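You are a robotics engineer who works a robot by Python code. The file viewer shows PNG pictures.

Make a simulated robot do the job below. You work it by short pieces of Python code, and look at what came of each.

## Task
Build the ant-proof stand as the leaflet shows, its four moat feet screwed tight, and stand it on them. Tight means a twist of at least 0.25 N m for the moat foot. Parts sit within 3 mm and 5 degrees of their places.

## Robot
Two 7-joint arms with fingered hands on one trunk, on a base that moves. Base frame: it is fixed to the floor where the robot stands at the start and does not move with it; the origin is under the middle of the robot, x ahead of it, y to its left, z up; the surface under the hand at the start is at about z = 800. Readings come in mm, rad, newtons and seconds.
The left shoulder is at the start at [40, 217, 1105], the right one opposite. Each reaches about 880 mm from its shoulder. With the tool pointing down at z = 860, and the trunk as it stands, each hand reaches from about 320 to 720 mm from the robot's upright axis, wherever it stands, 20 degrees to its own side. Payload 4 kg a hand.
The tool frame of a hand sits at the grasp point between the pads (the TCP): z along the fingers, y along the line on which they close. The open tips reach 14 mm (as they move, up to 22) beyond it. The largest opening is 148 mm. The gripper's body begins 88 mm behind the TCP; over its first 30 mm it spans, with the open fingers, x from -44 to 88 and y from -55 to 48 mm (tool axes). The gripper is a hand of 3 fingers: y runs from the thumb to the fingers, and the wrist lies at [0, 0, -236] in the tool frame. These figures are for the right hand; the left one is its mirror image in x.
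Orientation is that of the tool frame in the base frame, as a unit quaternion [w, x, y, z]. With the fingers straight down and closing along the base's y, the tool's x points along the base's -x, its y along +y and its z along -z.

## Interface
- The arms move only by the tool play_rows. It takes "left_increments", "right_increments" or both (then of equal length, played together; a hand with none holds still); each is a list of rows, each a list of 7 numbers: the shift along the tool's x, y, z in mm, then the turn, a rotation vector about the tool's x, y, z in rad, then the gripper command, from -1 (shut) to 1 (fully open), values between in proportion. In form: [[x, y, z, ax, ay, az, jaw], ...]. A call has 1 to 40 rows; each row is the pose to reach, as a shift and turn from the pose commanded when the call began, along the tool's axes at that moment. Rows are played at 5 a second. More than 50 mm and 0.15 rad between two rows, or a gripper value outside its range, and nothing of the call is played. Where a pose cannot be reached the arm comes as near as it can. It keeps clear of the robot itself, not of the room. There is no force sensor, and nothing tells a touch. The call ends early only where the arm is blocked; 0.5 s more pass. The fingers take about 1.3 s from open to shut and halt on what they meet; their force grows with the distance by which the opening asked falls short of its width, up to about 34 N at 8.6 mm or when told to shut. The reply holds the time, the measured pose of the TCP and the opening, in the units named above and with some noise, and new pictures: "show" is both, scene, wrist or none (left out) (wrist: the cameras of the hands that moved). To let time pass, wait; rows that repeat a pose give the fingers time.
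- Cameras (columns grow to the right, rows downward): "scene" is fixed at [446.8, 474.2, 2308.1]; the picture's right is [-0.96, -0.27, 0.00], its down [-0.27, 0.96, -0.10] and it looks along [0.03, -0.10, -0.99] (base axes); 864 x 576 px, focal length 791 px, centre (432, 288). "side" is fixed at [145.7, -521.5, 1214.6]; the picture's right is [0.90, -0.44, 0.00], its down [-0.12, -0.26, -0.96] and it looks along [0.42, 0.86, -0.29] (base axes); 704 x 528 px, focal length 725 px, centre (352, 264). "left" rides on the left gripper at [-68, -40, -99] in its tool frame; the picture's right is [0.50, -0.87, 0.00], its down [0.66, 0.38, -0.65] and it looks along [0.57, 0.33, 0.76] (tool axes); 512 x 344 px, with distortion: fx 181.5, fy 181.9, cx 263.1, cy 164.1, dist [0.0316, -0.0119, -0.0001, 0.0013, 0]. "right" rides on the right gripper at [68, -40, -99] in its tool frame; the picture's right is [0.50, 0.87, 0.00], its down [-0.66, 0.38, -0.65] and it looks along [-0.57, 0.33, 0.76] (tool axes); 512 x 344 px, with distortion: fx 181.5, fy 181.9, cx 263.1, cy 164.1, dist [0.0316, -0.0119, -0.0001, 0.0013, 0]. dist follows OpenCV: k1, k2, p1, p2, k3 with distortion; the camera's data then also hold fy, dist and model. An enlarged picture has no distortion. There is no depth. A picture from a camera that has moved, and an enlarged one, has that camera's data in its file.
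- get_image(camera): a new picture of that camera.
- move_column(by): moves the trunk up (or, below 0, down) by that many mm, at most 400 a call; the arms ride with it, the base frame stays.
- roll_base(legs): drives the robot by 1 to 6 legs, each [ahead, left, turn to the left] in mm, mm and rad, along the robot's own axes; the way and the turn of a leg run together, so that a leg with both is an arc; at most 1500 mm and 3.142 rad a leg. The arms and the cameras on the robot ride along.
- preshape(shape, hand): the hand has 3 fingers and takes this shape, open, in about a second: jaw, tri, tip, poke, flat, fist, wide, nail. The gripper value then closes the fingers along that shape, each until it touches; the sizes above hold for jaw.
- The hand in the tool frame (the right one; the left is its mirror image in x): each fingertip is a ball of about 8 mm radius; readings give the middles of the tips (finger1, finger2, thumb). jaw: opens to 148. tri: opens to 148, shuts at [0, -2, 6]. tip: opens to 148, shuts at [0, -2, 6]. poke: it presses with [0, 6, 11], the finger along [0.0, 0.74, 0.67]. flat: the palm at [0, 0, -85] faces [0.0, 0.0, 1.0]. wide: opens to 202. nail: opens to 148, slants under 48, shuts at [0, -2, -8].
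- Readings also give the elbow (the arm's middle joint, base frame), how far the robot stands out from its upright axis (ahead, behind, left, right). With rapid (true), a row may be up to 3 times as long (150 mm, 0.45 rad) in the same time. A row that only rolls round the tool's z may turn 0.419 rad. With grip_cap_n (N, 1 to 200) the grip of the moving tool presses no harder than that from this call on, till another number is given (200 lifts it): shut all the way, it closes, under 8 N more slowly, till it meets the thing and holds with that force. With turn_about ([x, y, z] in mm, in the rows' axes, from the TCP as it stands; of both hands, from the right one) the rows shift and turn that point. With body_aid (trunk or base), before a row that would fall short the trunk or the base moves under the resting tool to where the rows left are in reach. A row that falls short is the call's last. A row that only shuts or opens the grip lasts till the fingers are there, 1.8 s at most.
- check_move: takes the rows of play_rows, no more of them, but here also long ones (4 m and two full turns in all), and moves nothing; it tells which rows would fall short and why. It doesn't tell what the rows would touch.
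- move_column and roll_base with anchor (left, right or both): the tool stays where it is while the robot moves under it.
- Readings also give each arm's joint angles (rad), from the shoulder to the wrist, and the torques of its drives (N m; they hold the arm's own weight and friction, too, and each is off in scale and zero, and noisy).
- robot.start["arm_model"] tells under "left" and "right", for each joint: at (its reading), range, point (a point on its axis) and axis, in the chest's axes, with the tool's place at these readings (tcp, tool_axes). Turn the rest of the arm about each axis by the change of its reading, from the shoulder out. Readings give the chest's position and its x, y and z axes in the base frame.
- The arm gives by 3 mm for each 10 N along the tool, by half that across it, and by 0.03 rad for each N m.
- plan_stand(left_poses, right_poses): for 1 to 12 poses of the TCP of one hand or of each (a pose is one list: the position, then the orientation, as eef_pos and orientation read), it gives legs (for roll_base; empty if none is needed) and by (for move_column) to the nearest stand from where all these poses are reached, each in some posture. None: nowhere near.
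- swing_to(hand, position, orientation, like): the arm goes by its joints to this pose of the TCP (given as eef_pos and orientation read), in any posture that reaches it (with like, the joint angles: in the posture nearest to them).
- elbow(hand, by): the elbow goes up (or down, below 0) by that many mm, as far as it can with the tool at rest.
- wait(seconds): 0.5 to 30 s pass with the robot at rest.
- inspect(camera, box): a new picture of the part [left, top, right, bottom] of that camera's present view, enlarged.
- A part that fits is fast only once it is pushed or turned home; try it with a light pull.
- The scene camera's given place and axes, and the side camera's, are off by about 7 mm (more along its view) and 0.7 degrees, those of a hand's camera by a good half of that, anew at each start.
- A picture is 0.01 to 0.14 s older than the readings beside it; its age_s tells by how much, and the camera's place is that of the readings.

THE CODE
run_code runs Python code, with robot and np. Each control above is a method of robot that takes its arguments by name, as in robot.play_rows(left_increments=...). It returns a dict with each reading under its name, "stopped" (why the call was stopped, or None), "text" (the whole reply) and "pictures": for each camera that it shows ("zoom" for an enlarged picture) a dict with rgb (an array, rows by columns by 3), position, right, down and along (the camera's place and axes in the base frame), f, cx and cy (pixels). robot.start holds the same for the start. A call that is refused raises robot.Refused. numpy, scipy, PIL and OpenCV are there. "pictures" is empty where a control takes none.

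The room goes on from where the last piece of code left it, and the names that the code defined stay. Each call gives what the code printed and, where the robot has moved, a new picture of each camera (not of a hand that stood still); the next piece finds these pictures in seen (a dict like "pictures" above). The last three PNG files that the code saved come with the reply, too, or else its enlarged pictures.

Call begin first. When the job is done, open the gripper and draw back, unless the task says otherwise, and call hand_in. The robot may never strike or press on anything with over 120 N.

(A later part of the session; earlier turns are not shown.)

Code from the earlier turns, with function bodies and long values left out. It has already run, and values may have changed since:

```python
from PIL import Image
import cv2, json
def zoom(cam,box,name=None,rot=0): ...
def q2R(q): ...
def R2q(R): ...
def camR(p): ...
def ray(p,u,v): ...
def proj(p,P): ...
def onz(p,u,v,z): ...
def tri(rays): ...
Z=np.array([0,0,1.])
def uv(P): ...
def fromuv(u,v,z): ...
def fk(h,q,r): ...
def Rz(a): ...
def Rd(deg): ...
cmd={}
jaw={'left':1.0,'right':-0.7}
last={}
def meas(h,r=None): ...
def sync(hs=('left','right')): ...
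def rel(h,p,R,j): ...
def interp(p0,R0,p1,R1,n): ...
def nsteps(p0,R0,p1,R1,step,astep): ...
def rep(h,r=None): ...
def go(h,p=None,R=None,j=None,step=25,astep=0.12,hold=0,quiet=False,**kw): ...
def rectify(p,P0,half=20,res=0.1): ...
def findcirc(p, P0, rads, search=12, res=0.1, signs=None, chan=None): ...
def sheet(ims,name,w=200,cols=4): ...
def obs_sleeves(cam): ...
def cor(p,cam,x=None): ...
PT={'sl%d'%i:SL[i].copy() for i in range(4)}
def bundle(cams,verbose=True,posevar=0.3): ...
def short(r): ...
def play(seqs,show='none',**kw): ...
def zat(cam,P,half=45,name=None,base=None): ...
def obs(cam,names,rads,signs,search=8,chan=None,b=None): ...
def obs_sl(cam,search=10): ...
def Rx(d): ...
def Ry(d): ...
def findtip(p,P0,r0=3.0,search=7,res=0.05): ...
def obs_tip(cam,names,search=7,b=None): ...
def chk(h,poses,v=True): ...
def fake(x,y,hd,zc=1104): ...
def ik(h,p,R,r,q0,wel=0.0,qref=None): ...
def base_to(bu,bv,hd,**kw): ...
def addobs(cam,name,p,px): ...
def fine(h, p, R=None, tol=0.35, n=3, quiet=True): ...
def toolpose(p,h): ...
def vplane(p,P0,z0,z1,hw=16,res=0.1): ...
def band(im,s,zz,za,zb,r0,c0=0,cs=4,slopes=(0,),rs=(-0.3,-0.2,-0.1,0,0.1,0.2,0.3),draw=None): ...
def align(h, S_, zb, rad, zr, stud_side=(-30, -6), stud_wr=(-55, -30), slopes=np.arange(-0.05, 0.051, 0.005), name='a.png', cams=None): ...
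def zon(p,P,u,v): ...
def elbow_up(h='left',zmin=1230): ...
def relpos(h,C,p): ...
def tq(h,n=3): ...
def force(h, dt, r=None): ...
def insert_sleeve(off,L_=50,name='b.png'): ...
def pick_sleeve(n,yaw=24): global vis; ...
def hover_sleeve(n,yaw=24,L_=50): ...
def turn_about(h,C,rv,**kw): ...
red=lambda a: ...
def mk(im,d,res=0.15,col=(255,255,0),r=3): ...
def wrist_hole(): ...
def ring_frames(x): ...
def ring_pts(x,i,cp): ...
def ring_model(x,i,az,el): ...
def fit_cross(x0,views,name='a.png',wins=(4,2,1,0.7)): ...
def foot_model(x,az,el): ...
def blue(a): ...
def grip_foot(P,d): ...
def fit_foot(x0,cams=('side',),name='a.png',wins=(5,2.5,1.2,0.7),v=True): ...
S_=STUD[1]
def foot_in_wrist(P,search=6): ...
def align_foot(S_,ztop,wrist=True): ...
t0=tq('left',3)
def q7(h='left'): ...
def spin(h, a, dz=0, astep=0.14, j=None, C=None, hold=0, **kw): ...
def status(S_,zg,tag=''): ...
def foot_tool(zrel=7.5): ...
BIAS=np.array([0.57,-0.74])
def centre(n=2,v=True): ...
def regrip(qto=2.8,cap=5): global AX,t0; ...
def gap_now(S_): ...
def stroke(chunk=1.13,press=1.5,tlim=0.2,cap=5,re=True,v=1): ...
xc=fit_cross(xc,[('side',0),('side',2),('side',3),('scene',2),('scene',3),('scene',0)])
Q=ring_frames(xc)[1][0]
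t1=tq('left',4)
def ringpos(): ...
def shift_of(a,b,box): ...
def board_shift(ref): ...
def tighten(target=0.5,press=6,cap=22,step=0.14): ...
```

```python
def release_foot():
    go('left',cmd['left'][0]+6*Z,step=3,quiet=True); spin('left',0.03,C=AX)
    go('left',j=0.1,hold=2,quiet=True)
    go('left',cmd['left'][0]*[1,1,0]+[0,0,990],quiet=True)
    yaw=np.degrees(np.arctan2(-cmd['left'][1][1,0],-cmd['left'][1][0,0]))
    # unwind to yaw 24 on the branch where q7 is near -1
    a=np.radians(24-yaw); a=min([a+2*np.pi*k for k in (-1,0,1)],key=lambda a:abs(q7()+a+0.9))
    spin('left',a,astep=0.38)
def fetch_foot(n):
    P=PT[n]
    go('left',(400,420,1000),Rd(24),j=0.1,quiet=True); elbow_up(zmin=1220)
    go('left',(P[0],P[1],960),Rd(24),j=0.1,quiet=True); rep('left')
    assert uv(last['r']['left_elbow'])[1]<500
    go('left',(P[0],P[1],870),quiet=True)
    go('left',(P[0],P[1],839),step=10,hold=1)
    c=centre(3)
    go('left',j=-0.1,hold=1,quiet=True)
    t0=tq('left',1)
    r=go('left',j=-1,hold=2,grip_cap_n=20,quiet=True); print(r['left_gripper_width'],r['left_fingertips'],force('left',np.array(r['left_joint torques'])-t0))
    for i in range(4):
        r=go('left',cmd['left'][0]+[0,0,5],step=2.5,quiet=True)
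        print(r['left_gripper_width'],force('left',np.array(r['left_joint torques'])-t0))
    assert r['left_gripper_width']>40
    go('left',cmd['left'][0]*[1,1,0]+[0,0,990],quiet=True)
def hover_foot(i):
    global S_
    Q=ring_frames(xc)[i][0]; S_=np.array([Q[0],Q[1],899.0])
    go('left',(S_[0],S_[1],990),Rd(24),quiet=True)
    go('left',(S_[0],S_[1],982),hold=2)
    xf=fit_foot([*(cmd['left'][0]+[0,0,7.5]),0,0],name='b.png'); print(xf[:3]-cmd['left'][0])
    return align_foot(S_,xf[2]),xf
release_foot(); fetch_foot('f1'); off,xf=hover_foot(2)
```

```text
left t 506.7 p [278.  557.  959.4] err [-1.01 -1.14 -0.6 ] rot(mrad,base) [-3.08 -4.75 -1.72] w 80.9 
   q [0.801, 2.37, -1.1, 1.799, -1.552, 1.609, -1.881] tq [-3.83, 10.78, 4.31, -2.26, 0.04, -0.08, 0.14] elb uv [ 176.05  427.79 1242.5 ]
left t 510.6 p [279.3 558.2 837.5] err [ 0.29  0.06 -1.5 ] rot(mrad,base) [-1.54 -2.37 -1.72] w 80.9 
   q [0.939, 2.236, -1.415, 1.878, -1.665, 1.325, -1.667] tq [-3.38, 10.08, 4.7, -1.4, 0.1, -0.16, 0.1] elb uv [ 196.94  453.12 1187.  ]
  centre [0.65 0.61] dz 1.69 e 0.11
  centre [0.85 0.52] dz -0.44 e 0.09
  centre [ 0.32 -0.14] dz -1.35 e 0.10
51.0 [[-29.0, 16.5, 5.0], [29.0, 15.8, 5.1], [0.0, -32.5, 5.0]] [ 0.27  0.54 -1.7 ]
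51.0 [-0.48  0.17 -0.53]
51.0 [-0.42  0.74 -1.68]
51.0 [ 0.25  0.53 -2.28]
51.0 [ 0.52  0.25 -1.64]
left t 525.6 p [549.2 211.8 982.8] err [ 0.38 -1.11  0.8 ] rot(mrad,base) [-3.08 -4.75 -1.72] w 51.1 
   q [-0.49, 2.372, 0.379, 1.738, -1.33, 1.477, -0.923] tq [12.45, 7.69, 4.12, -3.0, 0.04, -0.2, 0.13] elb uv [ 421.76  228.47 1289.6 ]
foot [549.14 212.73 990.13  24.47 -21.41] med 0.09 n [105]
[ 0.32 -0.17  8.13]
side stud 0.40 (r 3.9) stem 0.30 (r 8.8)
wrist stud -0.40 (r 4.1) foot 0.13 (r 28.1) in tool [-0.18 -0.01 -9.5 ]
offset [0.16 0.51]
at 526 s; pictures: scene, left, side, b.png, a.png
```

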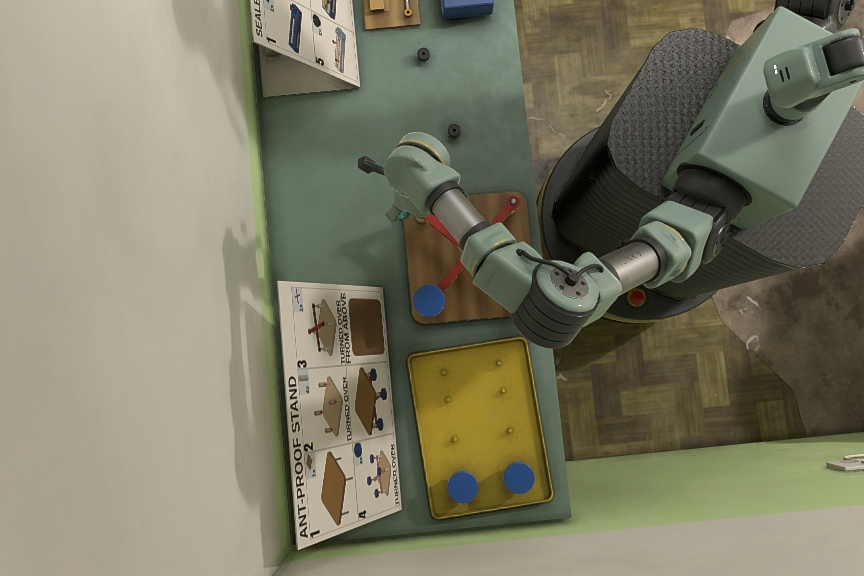

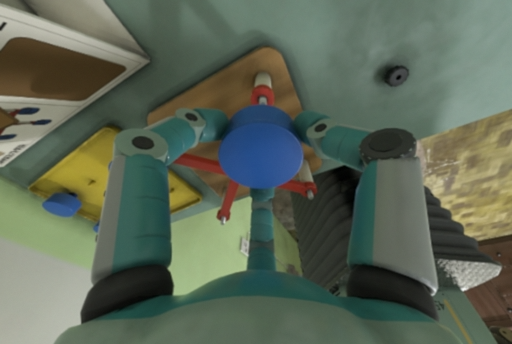

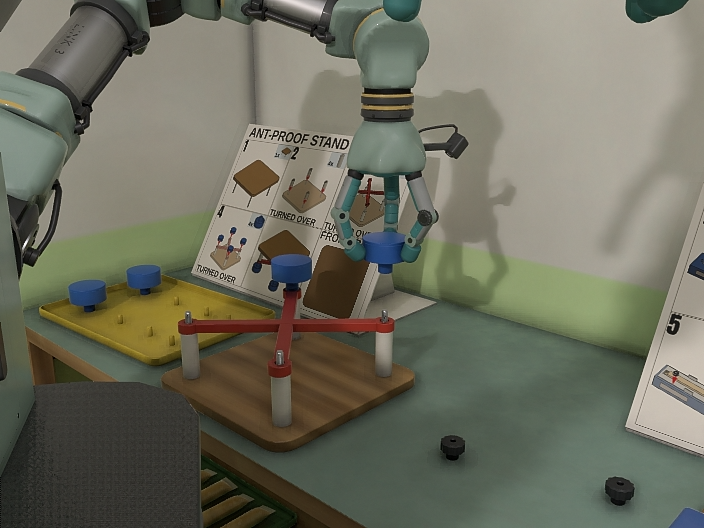

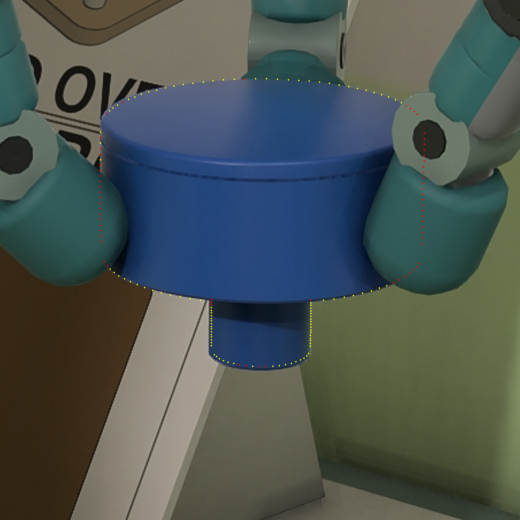

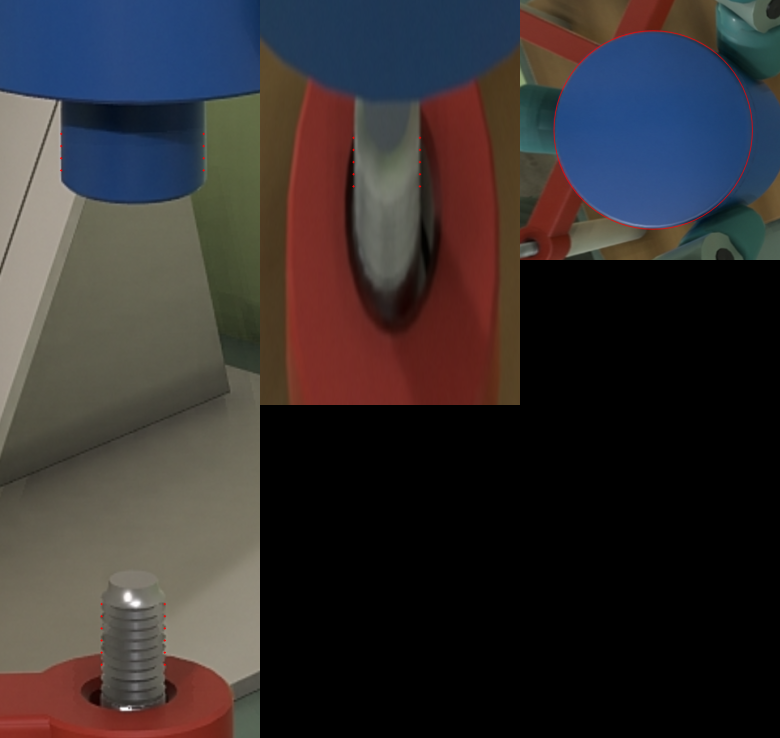

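```python
def centre(n=2,v=True):
    for i in range(n):
        d,d2,r_,e_,im=foot_tool(8.3); d=(d+d2)/2; c=cmd['left'][1]@np.array([d[0]-BIAS[0],d[1]-BIAS[1],0]); c[2]=0
        if v: print('  centre',c[:2],'dz %.2f'%(-d2[2]-8.3),'e %.2f'%e_)
        assert e_<0.3 and np.linalg.norm(c)<9
        if np.linalg.norm(c)<0.5: return c
        go('left',cmd['left'][0]+c*0.9,hold=1,quiet=True)
    return np.zeros(3)
def place_foot(off,xf):
    global t0,AX
    dzf=xf[2]-cmd['left'][0][2]; x,y,_=cmd['left'][0]-off
    go('left',(x,y,947.5-dzf),step=10,hold=2,quiet=True)
    off=align_foot(S_,947.5,wrist=False); assert np.linalg.norm(off)<2.5
    x,y,_=cmd['left'][0]-off*0.7
    t0=tq('left',2)
    for zt in [942,940,938,935.5,933.5,932,931,930]:
        r=go('left',(x,y,zt-dzf),step=2,hold=1,quiet=True); t1=tq('left',2); F=force('left',t1-t0)
        print(zt,np.array(last['r']['left_eef_pos'])-cmd['left'][0],F)
        if F[2]>3.5: break
    x2=fit_foot([S_[0],S_[1],933,0,0],name='b.png'); AX=cmd['left'][0].copy()
    return x2[2]
def run_down():
    done=q7()+2.8
    if stroke(re=False): return True
    for k in range(6):
        go('left',j=0.1,hold=1,quiet=True)
        go('left',cmd['left'][0]*[1,1,0]+[0,0,max(932.8-done*1.25/6.283,927.7)-8.0],quiet=True)
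        if stroke(chunk=1.13 if done+5.6<23.5 else 0.47,tlim=0.22,press=2): print('turned',done+2.8-q7()); return True
        done+=5.6
    return False
zt=place_foot(off,xf)
if abs(zt-932.8)<1.2: print(run_down()); xf=fit_foot([S_[0],S_[1],928,0,0],name='b.png')
```

```text
side stud 0.40 (r 3.9) stem 0.80 (r 8.9)
offset [ 0.35 -0.19]
942 [ 0.48  0.07 -0.37] [ 0.25  0.04 -0.23]
940 [ 0.78 -0.43 -0.07] [ 0.15 -0.45  0.23]
938 [0.28 0.97 0.33] [-0.73 -0.95  0.28]
935.5 [ 0.88 -0.23 -0.37] [-1.07 -1.17  0.39]
933.5 [ 0.28 -0.23  0.03] [ 0.72 -1.34  0.05]
932 [0.68 0.47 0.63] [ 0.51 -1.    1.44]
931 [0.38 0.37 1.53] [ 1.07 -0.27  3.62]
foot [549.01 212.8  932.21  29.95 -17.04] med 0.06 n [97]
twist [0.15 0.11]
  centre [0.45 0.79] dz 0.39 e 0.06
  centre [0.45 0.63] dz 0.30 e 0.05
regrip 49.9 [33.32 32.76 31.9 ] q7 2.754 t7 0.09 [-1.22  0.86 -0.77]
twist [0.07 0.08 0.08 0.1  0.11]
  centre [-0.02 -0.55] dz 0.44 e 0.06
  centre [ 0.01 -0.6 ] dz 0.40 e 0.06
regrip 51.5 [33.63 32.95 33.1 ] q7 2.754 t7 0.07 [-0.04 -0.8  -0.25]
twist [0.07 0.07 0.01 0.09 0.07]
  centre [ 0.28 -0.41] dz 0.32 e 0.05
regrip 52.7 [34.42 32.54 35.  ] q7 2.77 t7 0.10 [0.6  0.02 0.02]
twist [0.12 0.12 0.1  0.1  0.1 ]
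  centre [0.07 0.49] dz 0.30 e 0.05
regrip 50.9 [32.34 32.73 33.4 ] q7 2.763 t7 0.09 [-0.44  0.29 -0.98]
twist [0.12 0.04 0.08 0.06 0.11 0.07 0.1  0.08 0.06 0.07 0.11 0.09]
  centre [-0.22  0.75] dz 0.87 e 0.05
  centre [0.46 0.08] dz 0.61 e 0.05
regrip 52.1 [34.28 33.8  33.31] q7 2.759 t7 0.10 [-0.22  0.18 -0.84]
twist [0.1  0.17 0.21 0.32] q7 0.915
turned 26.288999999999998
True
foot [549.43 212.57 927.03  33.17 -14.  ] med 0.04 n [93]
at 661 s; pictures: scene, left, side, a.png, b.png
```

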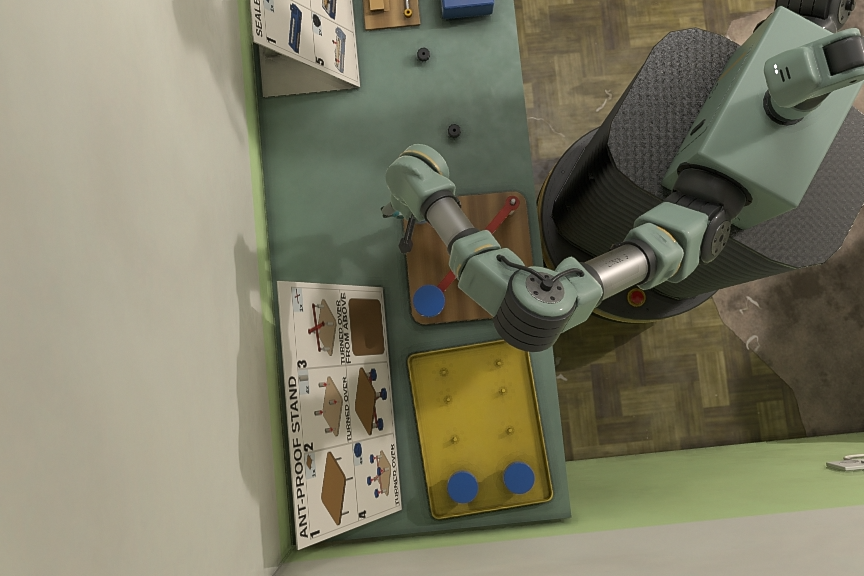

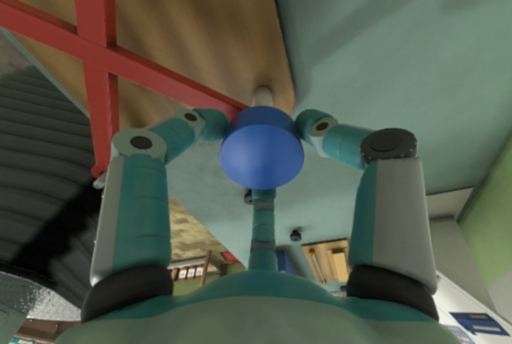

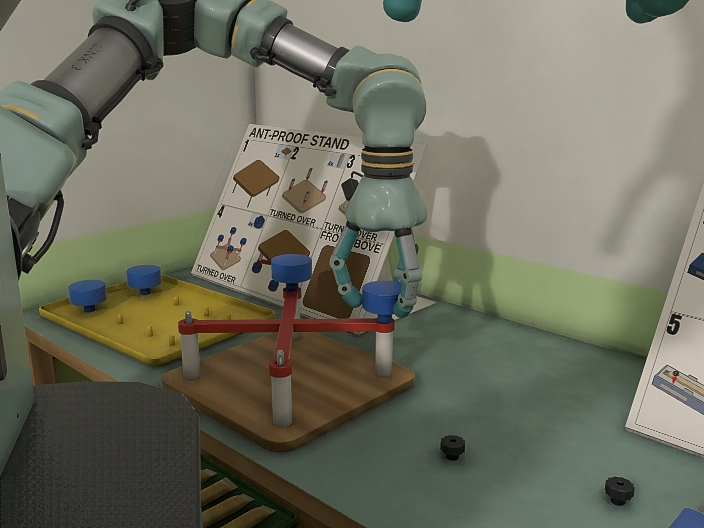

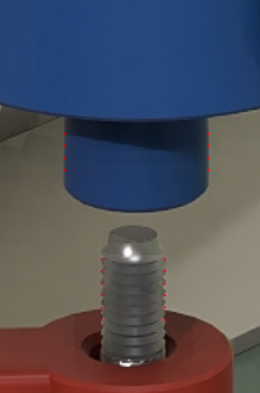

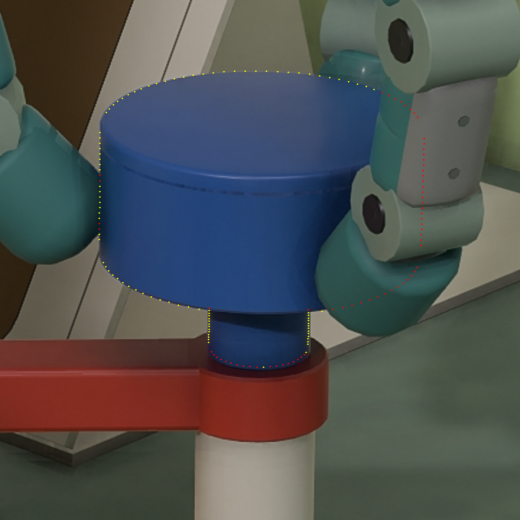

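```python
def board_shift(ref):
    b=ringpos(); return np.array([shift_of(ref,b,bx) for bx in [(290,420,380,490),(70,300,135,365),(560,300,630,360)]]).ravel()
tw=tighten()
if tw>=0.48:
    release_foot()
    go('left',(400,420,1000),Rd(24),j=0.1,quiet=True)
    xc=fit_cross(xc,[('side',0),('side',2),('side',3),('scene',3)],name='c.png')
    fetch_foot('f2'); off,xf=hover_foot(3)
```

```text
press [-2.24  1.67 13.82] twist 0.32
  q7 0.78 twist 0.32 [-2.05  2.17 15.13] [0 0 0 0 0 0]
  q7 0.64 twist 0.38 [-0.89  1.75 12.61] [0 0 0 0 0 0]
  q7 0.50 twist 0.44 [-2.26 -0.22 12.45] [0 0 0 0 0 0]
  q7 0.37 twist 0.48 [-2.56 -0.81 12.41] [0 0 0 0 0 0]
  q7 0.22 twist 0.51 [-2.15 -0.44 12.32] [0 0 0 0 0 0]
x [439.27 262.46 885.16   1.91   2.02  -8.89  12.73   4.6 ] med 0.1053457733253195
 ring 0 minus stud [  0.56   4.71 -25.81]
 ring 1 minus stud [  0.77   3.17 -26.04]
 ring 2 minus stud [ -0.4    2.72 -25.89]
 ring 3 minus stud [ -1.21   4.33 -25.48]
left t 684.5 p [337.6 675.6 955.9] err [-1.51 -3.41 -4.1 ] rot(mrad,base) [-0.42  1.96  0.23] w 81.1 
   q [0.625, 2.068, -0.967, 1.114, -1.667, 1.826, -2.311] tq [-0.71, 15.57, 4.06, -2.12, 0.05, -0.15, 0.15] elb uv [ 284.08  427.28 1196.6 ]
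left t 687.0 p [338.  679.2 838.3] err [-1.11  0.19 -0.7 ] rot(mrad,base) [1.96 0.42 0.23] w 81.1 
   q [0.876, 1.957, -1.326, 1.197, -1.634, 1.534, -2.131] tq [-0.03, 13.36, 4.23, -1.89, 0.21, -0.16, 0.13] elb uv [ 286.27  443.   1145.  ]
  centre [2.47 0.69] dz -0.21 e 0.10
  centre [0.1  1.12] dz 0.87 e 0.11
  centre [-0.17 -0.43] dz 0.57 e 0.10
51.4 [[-27.8, 16.1, 5.3], [29.4, 16.7, 5.9], [-0.1, -33.1, 5.5]] [ 0.33 -0.23 -1.09]
51.3 [ 1.35  0.61 -0.75]
51.3 [ 0.03 -0.18 -0.93]
51.2 [ 0.09  0.06 -0.91]
51.2 [ 0.58  0.27 -1.61]
left t 703.3 p [389.1 150.9 980.8] err [-0.55 -2.08 -1.2 ] rot(mrad,base) [-1.96 -0.42  2.19] w 51.5 
   q [-0.321, 2.248, 0.599, 2.339, -1.414, 1.499, -0.349] tq [8.55, 7.45, 3.31, -3.05, 0.03, -0.18, 0.15] elb uv [ 392.69  278.14 1287.7 ]
foot [389.82 152.92 988.42  46.35  -5.89] med 0.02 n [50]
[ 0.17 -0.06  6.42]
side stud 0.50 (r 3.9) stem 0.40 (r 9.0)
wrist stud -0.10 (r 4.1) foot -3.48 (r 28.3) in tool [ 1.77 -1.21 -8.75]
offset [-1.25 -3.22]
at 703 s; pictures: scene, left, side, c.png, b.png, a.png
```

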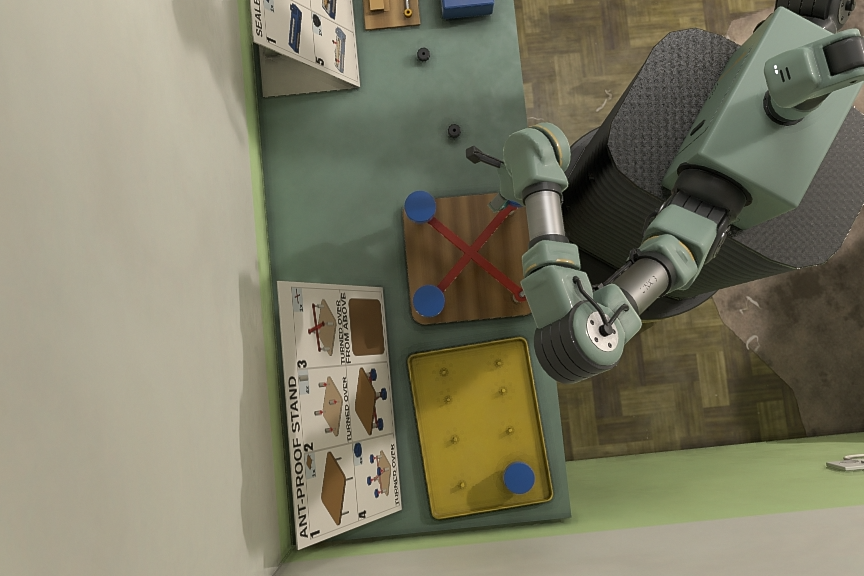

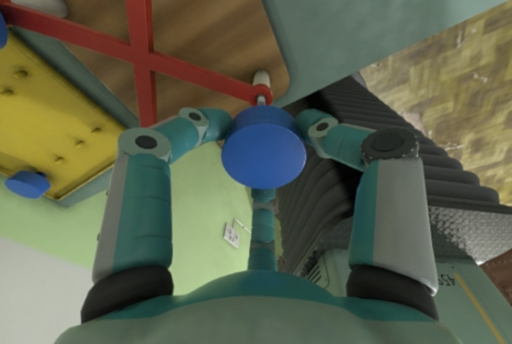

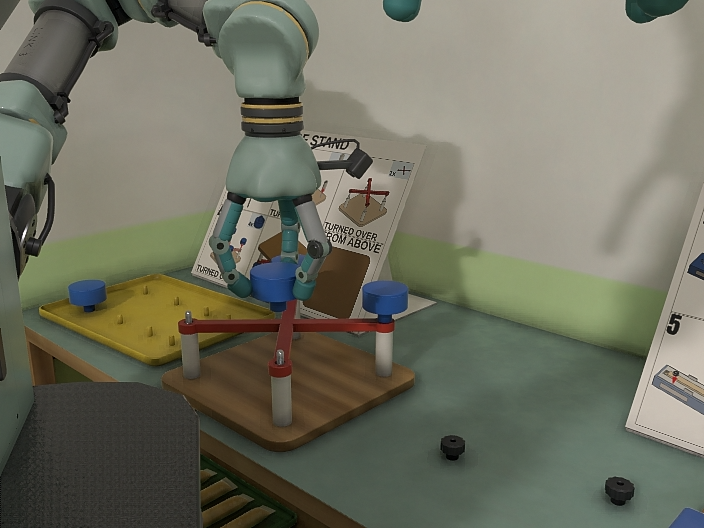

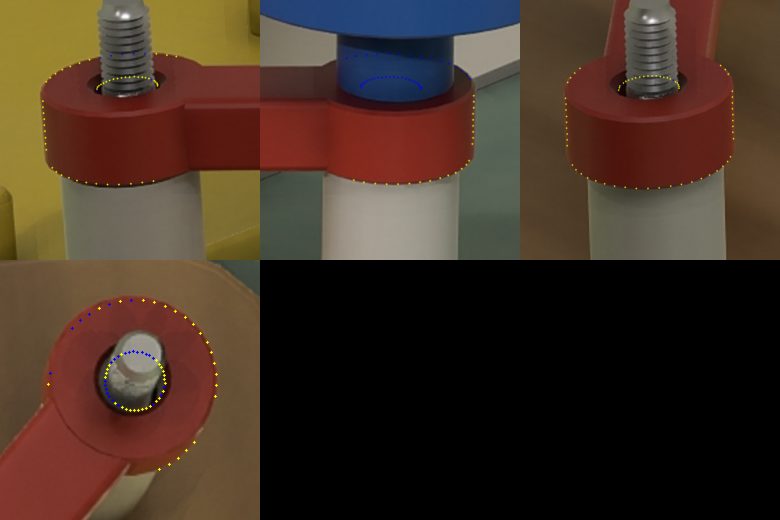

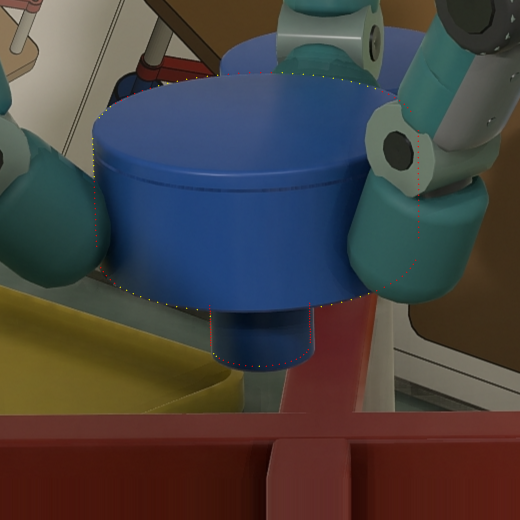

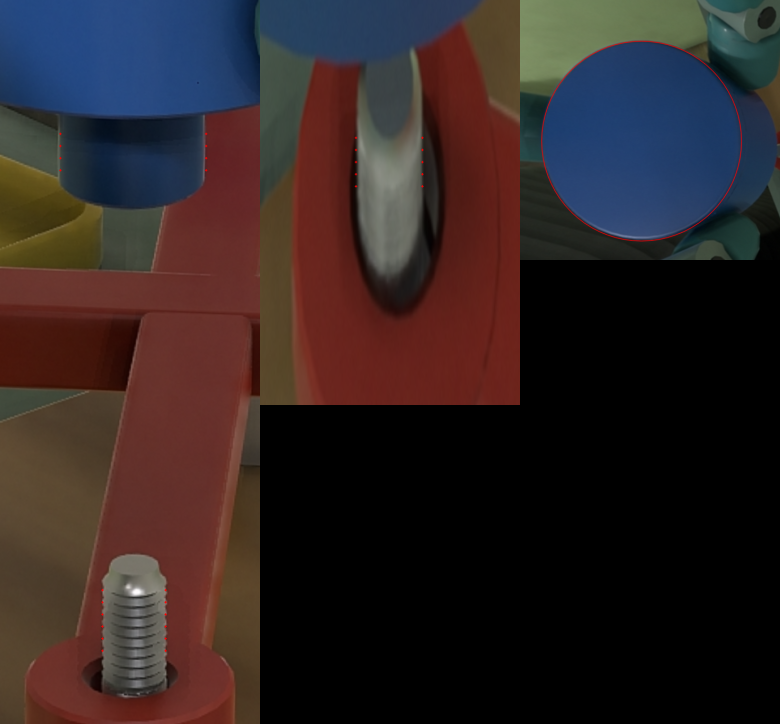

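```python
go('left',cmd['left'][0]-off,hold=2)
xf=fit_foot([S_[0],S_[1],989.5,0,0],name='b.png'); print(xf[:3]-cmd['left'][0])
off=align_foot(S_,xf[2])
```

```text
left t 704.4 p [390.8 154.8 981.5] err [-0.1 -1.4 -0.5] rot(mrad,base) [-1.96 -0.42  2.19] w 51.5 
   q [-0.312, 2.239, 0.586, 2.334, -1.421, 1.508, -0.367] tq [9.11, 7.63, 3.24, -3.47, 0.08, 0.03, 0.07] elb uv [ 392.17  283.66 1285.2 ]
foot [389.84 152.92 989.38  39.14  -4.  ] med 0.02 n [61]
[-1.06 -3.29  7.38]
side stud 0.50 (r 3.9) stem 0.30 (r 8.9)
wrist stud 0.70 (r 4.1) foot 1.74 (r 28.3) in tool [ 1.71 -1.3  -8.87]
offset [0.16 1.03]
at 704 s; pictures: scene, left, side, b.png, a.png
```

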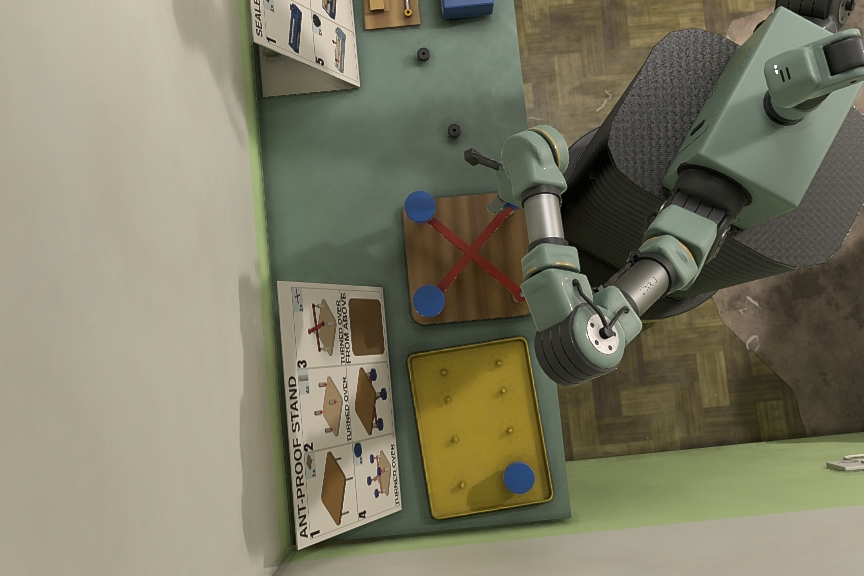

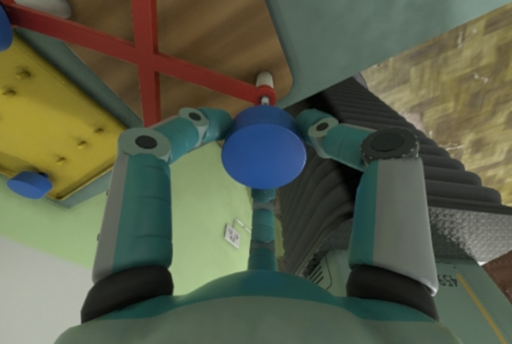

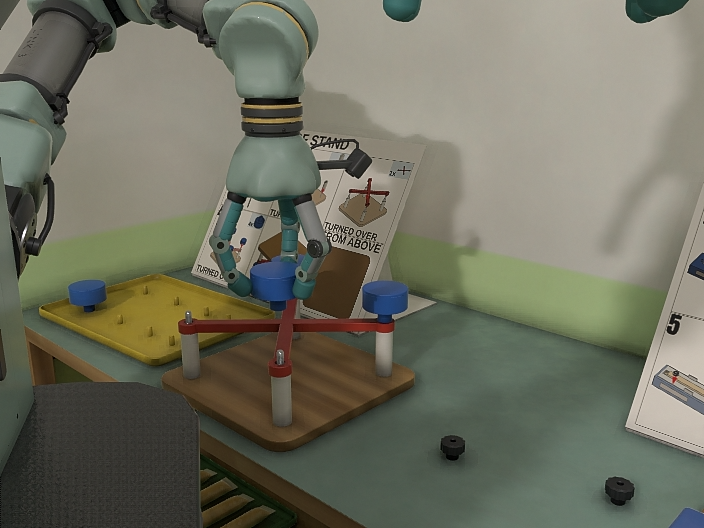

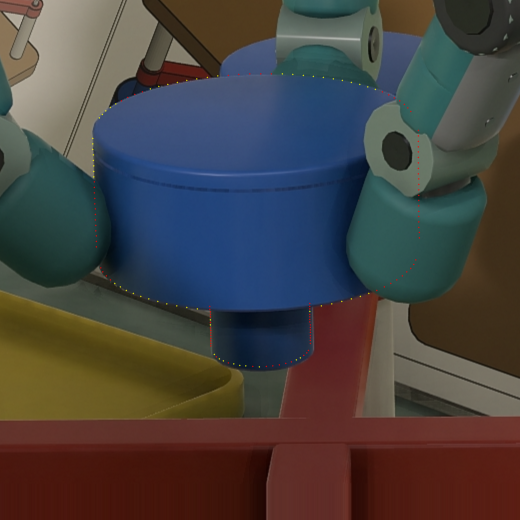

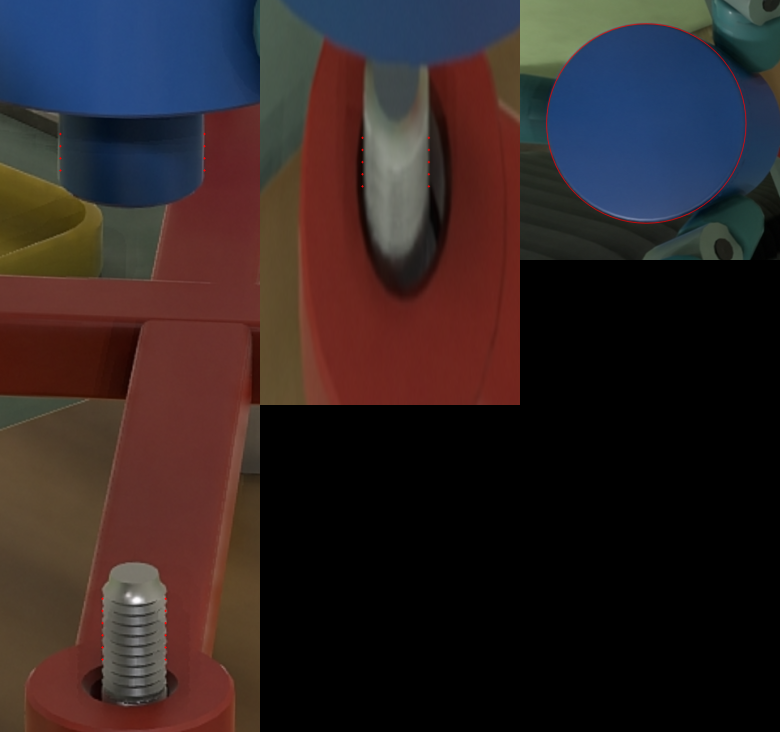

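```python
zt=place_foot(off*0.6,xf)
if abs(zt-932.6)<1.3: print(run_down()); xf=fit_foot([S_[0],S_[1],928,0,0],name='b.png'); rep('left')
```

```text
side stud 0.50 (r 3.9) stem -0.80 (r 8.9)
offset [-1.22  0.44]
942 [-0.17 -1.28 -0.52] [-0.01 -0.    0.04]
940 [-0.07  0.02 -0.52] [-0.02  0.07  1.55]
938 [-0.07  0.02  1.38] [-0.94  0.06  6.47]
foot [392.48 151.97 940.65  72.9   18.45] med 0.09 n [75]
at 712 s; pictures: scene, left, side, a.png, b.png
```

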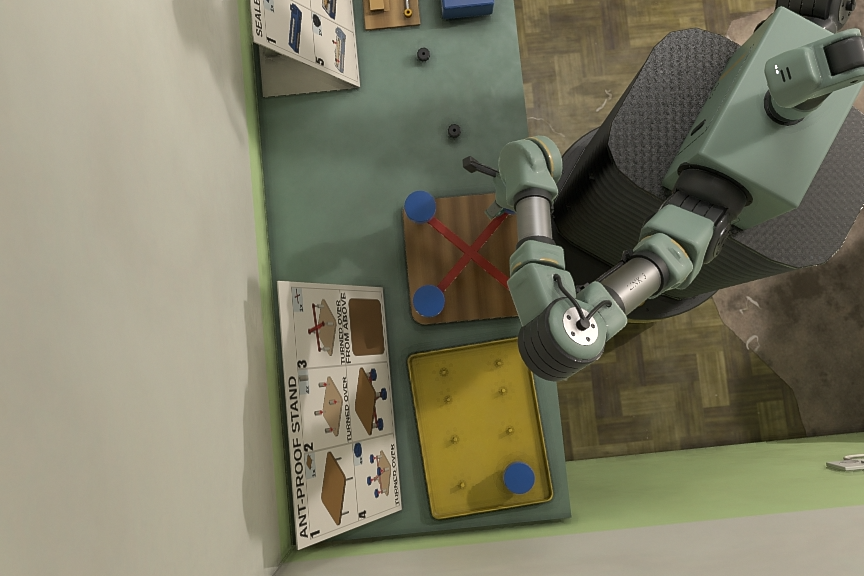

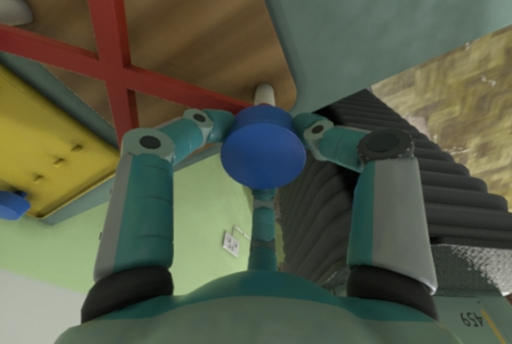

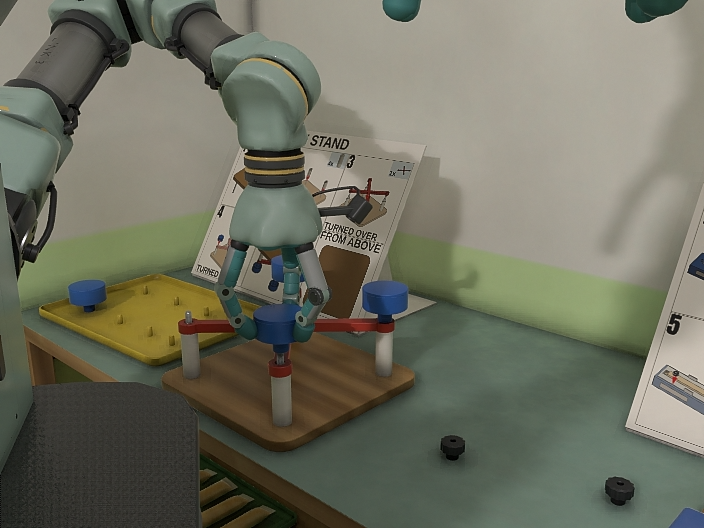

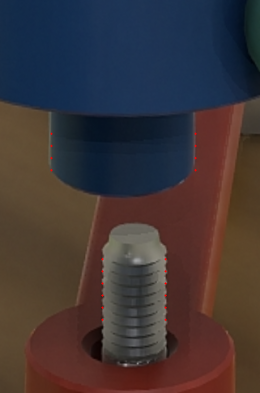

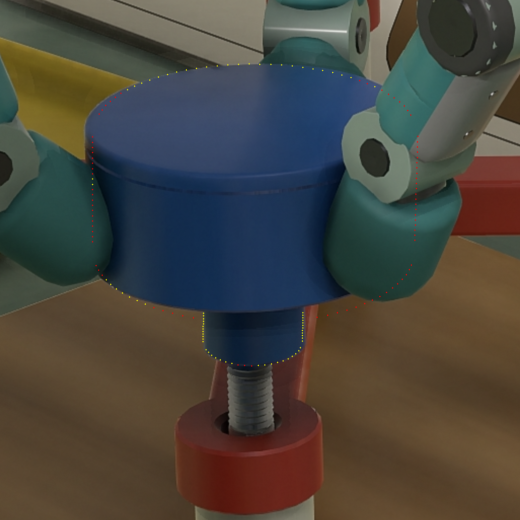

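```python
go('left',cmd['left'][0]+6*Z,step=3,hold=2)
ztop=cmd['left'][0][2]+8
def wrist_low(ztop):
    C,d_,r_,e_,imf=foot_in_wrist(np.array([S_[0],S_[1],ztop]))
    p=cor(zat('left',S_-60*Z,half=29),'left'); im,s,zz,e=vplane(p,S_,S_[2]-95,S_[2]-20,hw=20); d=im.copy()
    c1,_,r1,_=band(im,s,zz,S_[2]-85,S_[2]-68,10.5,draw=d); c2=(C-S_)@e
    print('wrist e',e,'sleeve %.2f (r %.1f) foot %.2f (r %.1f) in tool'%(c1,r1,c2,r_),d_)
    sheet([d,imf],'c.png',w=300,cols=2); return e,c2-c1
wrist_low(ztop)
off=align_foot(S_,ztop,wrist=False)
xf=fit_foot([S_[0],S_[1],ztop,30,-10],name='b.png')
```

```text
left t 713.1 p [391.7 154.3 935.6] err [ 0.03 -0.98 -1.02] rot(mrad,base) [-1.96 -0.42  2.19] w 47.3 
   q [-0.414, 2.229, 0.546, 2.402, -1.513, 1.379, -0.241] tq [9.45, 7.95, 3.6, -2.62, 0.17, -0.03, 0.05] elb uv [ 414.18  274.56 1268.6 ]
wrist e [0.1 1.  0. ] sleeve 1.10 (r 10.8) foot 2.02 (r 28.0) in tool [ 0.65 -0.76 -9.6 ]
side stud 0.60 (r 3.9) stem 1.60 (r 8.8)
offset [ 0.94 -0.34]
foot [390.89 152.54 944.76  12.51  -3.98] med 0.05 n [90]
at 713 s; pictures: scene, left, side, c.png, a.png, b.png
```

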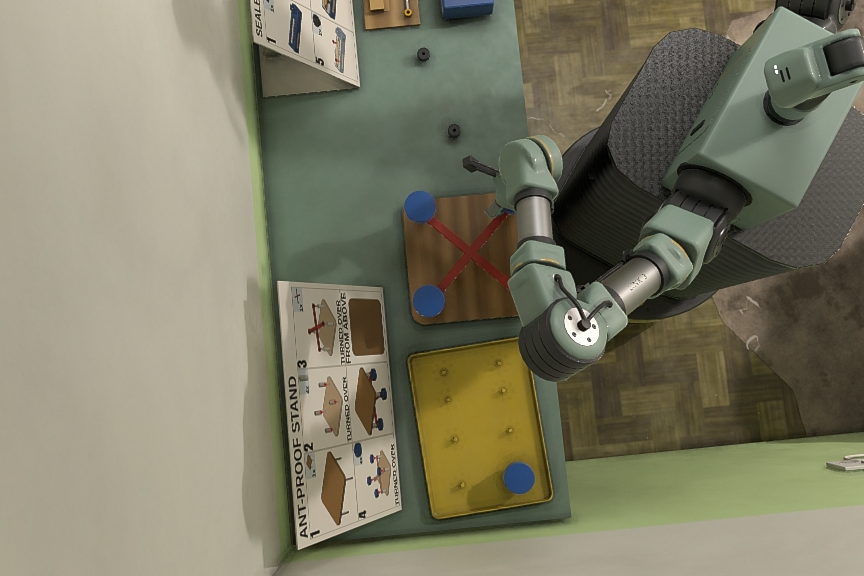

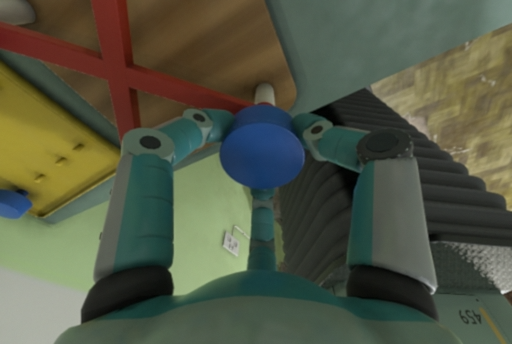

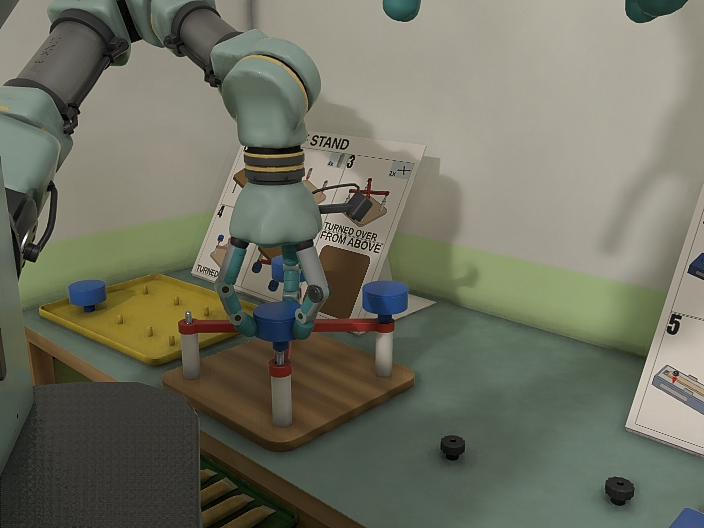

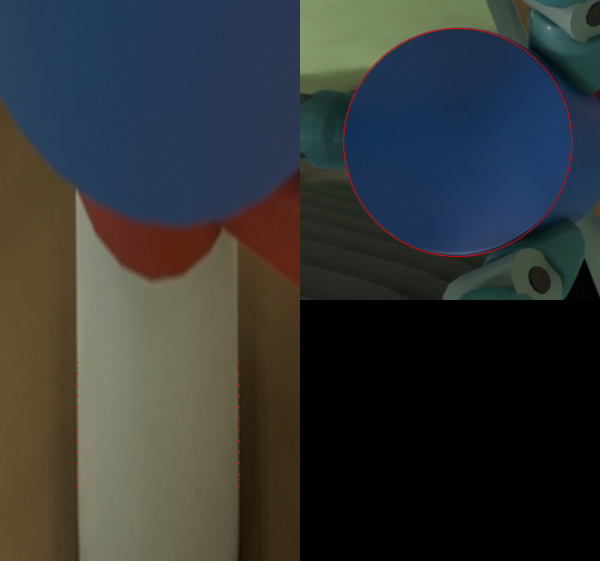

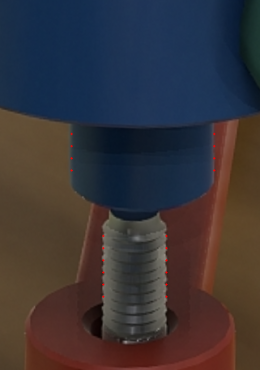

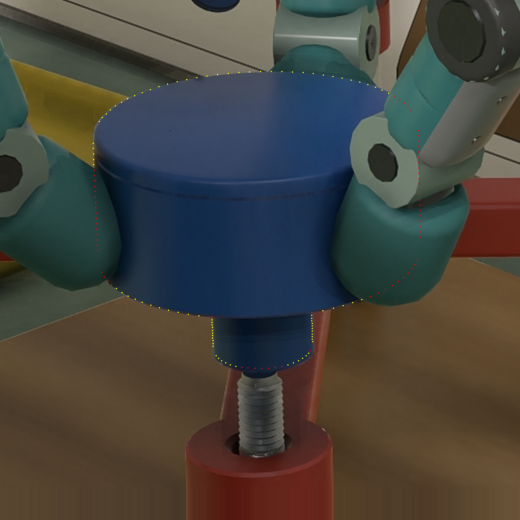

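```python
print(last['r']['left_fingertips'])
go('left',cmd['left'][0]+[-1.0,-0.2,0],quiet=True)
turn_about('left',cmd['left'][0]-34*Z,[0.012,-0.003,0],hold=2)
wrist_low(ztop+1); off=align_foot(S_,ztop+1,wrist=False)
xf=fit_foot([S_[0],S_[1],ztop,30,-10],name='b.png')
def push_on(off,dzf):
    global t0,AX
    x,y,_=cmd['left'][0]-off
    t0=tq('left',2)
    for zt in [942,940,938.5,937,935.5,933.5,932,931,930]:
        r=go('left',(x,y,zt-dzf),step=2,hold=1,quiet=True); t1=tq('left',2); F=force('left',t1-t0)
        print(zt,np.array(last['r']['left_eef_pos'])-cmd['left'][0],F)
        if F[2]>3.2: break
    x2=fit_foot([S_[0],S_[1],zt+1,30,-10],name='b.png'); AX=cmd['left'][0].copy()
    return x2[2]
if np.linalg.norm(off)<1: zt=push_on(off*0.6,xf[2]-cmd['left'][0][2])
```

```text
[[-25.3, 14.8, 5.1], [24.9, 13.9, 3.8], [0.2, -29.4, 3.7]]
left t 714.6 p [392.6 153.5 936.6] err [ 2.04 -1.17 -0.02] rot(mrad,base) [-2.1  -5.13  2.16] w 46.9 
   q [-0.414, 2.239, 0.55, 2.409, -1.517, 1.377, -0.227] tq [9.66, 7.32, 3.77, -2.08, 0.18, 0.02, 0.09] elb uv [ 409.67  269.3  1274.5 ]
wrist e [0.13 0.99 0.  ] sleeve 0.80 (r 10.8) foot 1.03 (r 28.1) in tool [ 0.61 -0.45 -9.43]
side stud 0.60 (r 3.9) stem 0.70 (r 8.8)
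offset [ 0.09 -0.03]
foot [389.81 152.92 945.02  23.87 -13.15] med 0.03 n [84]
942 [-0.31 -0.19 -0.6 ] [-0.08  0.01  0.87]
940 [ 0.79 -0.09  0.8 ] [-0.11 -0.14  3.28]
foot [389.29 153.11 942.04  17.27 -11.93] med 0.06 n [85]
at 719 s; pictures: scene, side, c.png, a.png, b.png
```

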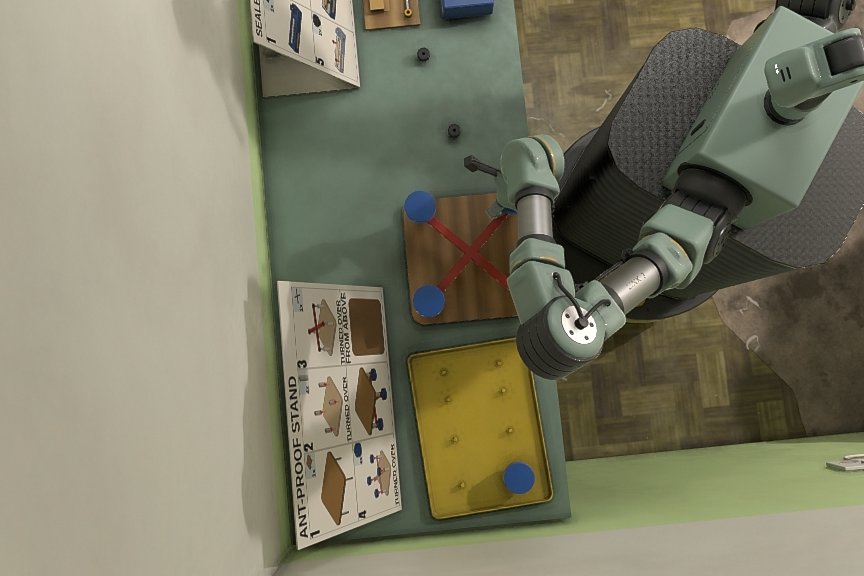

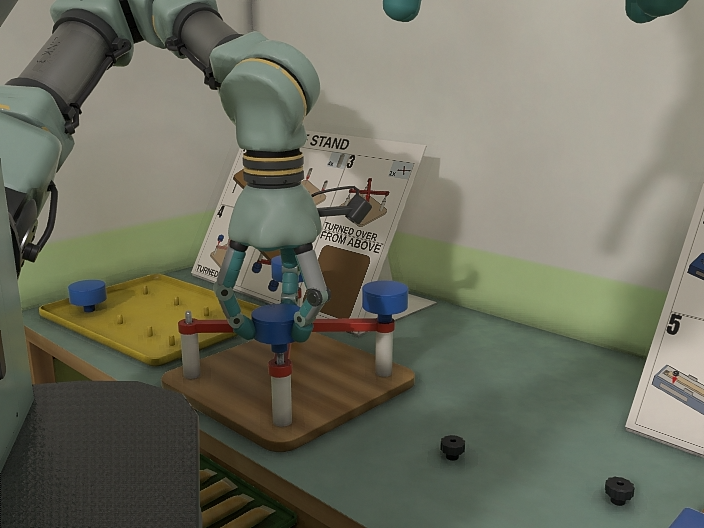

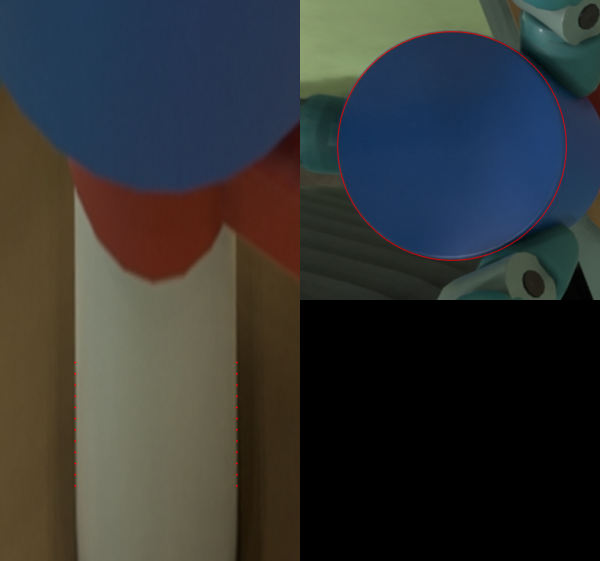

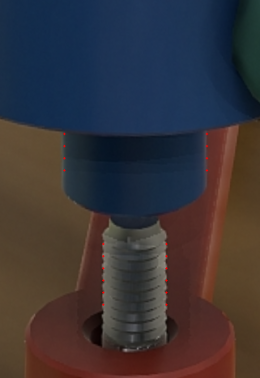

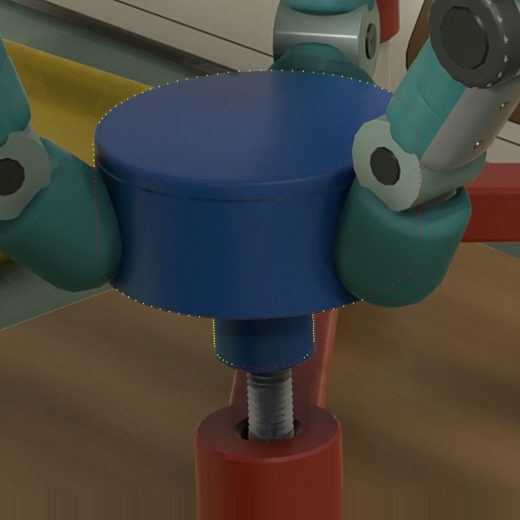

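```python
def lateral(ztop):
    p=cor(zat('side',S_,half=44),'side'); im,s,zz,e=vplane(p,S_,S_[2]-20,ztop-20); d=im.copy()
    c1,_,r1,_=band(im,s,zz,S_[2]-12,S_[2]-6,4.0,draw=d); c2,_,r2,_=band(im,s,zz,ztop-41,ztop-36.5,8.7,draw=d)
    Image.fromarray(d).save('a.png'); return c2-c1,e
def search_in(maxn=14):
    base=cmd['left'][0].copy(); zt0=fit_foot([S_[0],S_[1],942,30,-10],name=None,v=False)[2]
    depth=[0,0,-0.8,-0.8,0.8,0.8,-1.6,-1.6,1.6,1.6,-2.4,-2.4,2.4,2.4]; lat=0
    for k in range(maxn):
        o,e=lateral(942); ed=np.array([-e[1],e[0],0])
        lat-=0.8*o
        tgt=base+lat*e+depth[k]*ed
        go('left',tgt+2.2*Z,quiet=True); r=go('left',tgt-0.5*Z,step=1.4,hold=1,quiet=True)
        xf=fit_foot([S_[0],S_[1],941,30,-10],name='b.png',v=False); t1=tq('left',1)
        print(k,'lat was %.2f'%o,'depth',depth[k],'ztop %.2f'%xf[2],np.array(last['r']['left_eef_pos'])-cmd['left'][0],force('left',t1-t0))
        if xf[2]<zt0-1.2: return True
    return False
print(search_in())
```

```text
0 lat was -0.40 depth 0 ztop 941.88 [ 0.69 -0.38  1.  ] [-0.6  -0.05  6.06]
1 lat was -0.20 depth 0 ztop 941.97 [ 0.64 -0.33  1.1 ] [-0.9   0.96  4.35]
2 lat was -0.30 depth -0.8 ztop 939.55 [-0.32 -1.4  -1.3 ] [-0.03  0.1   0.49]
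True
at 725 s; pictures: scene, side, a.png, b.png
```

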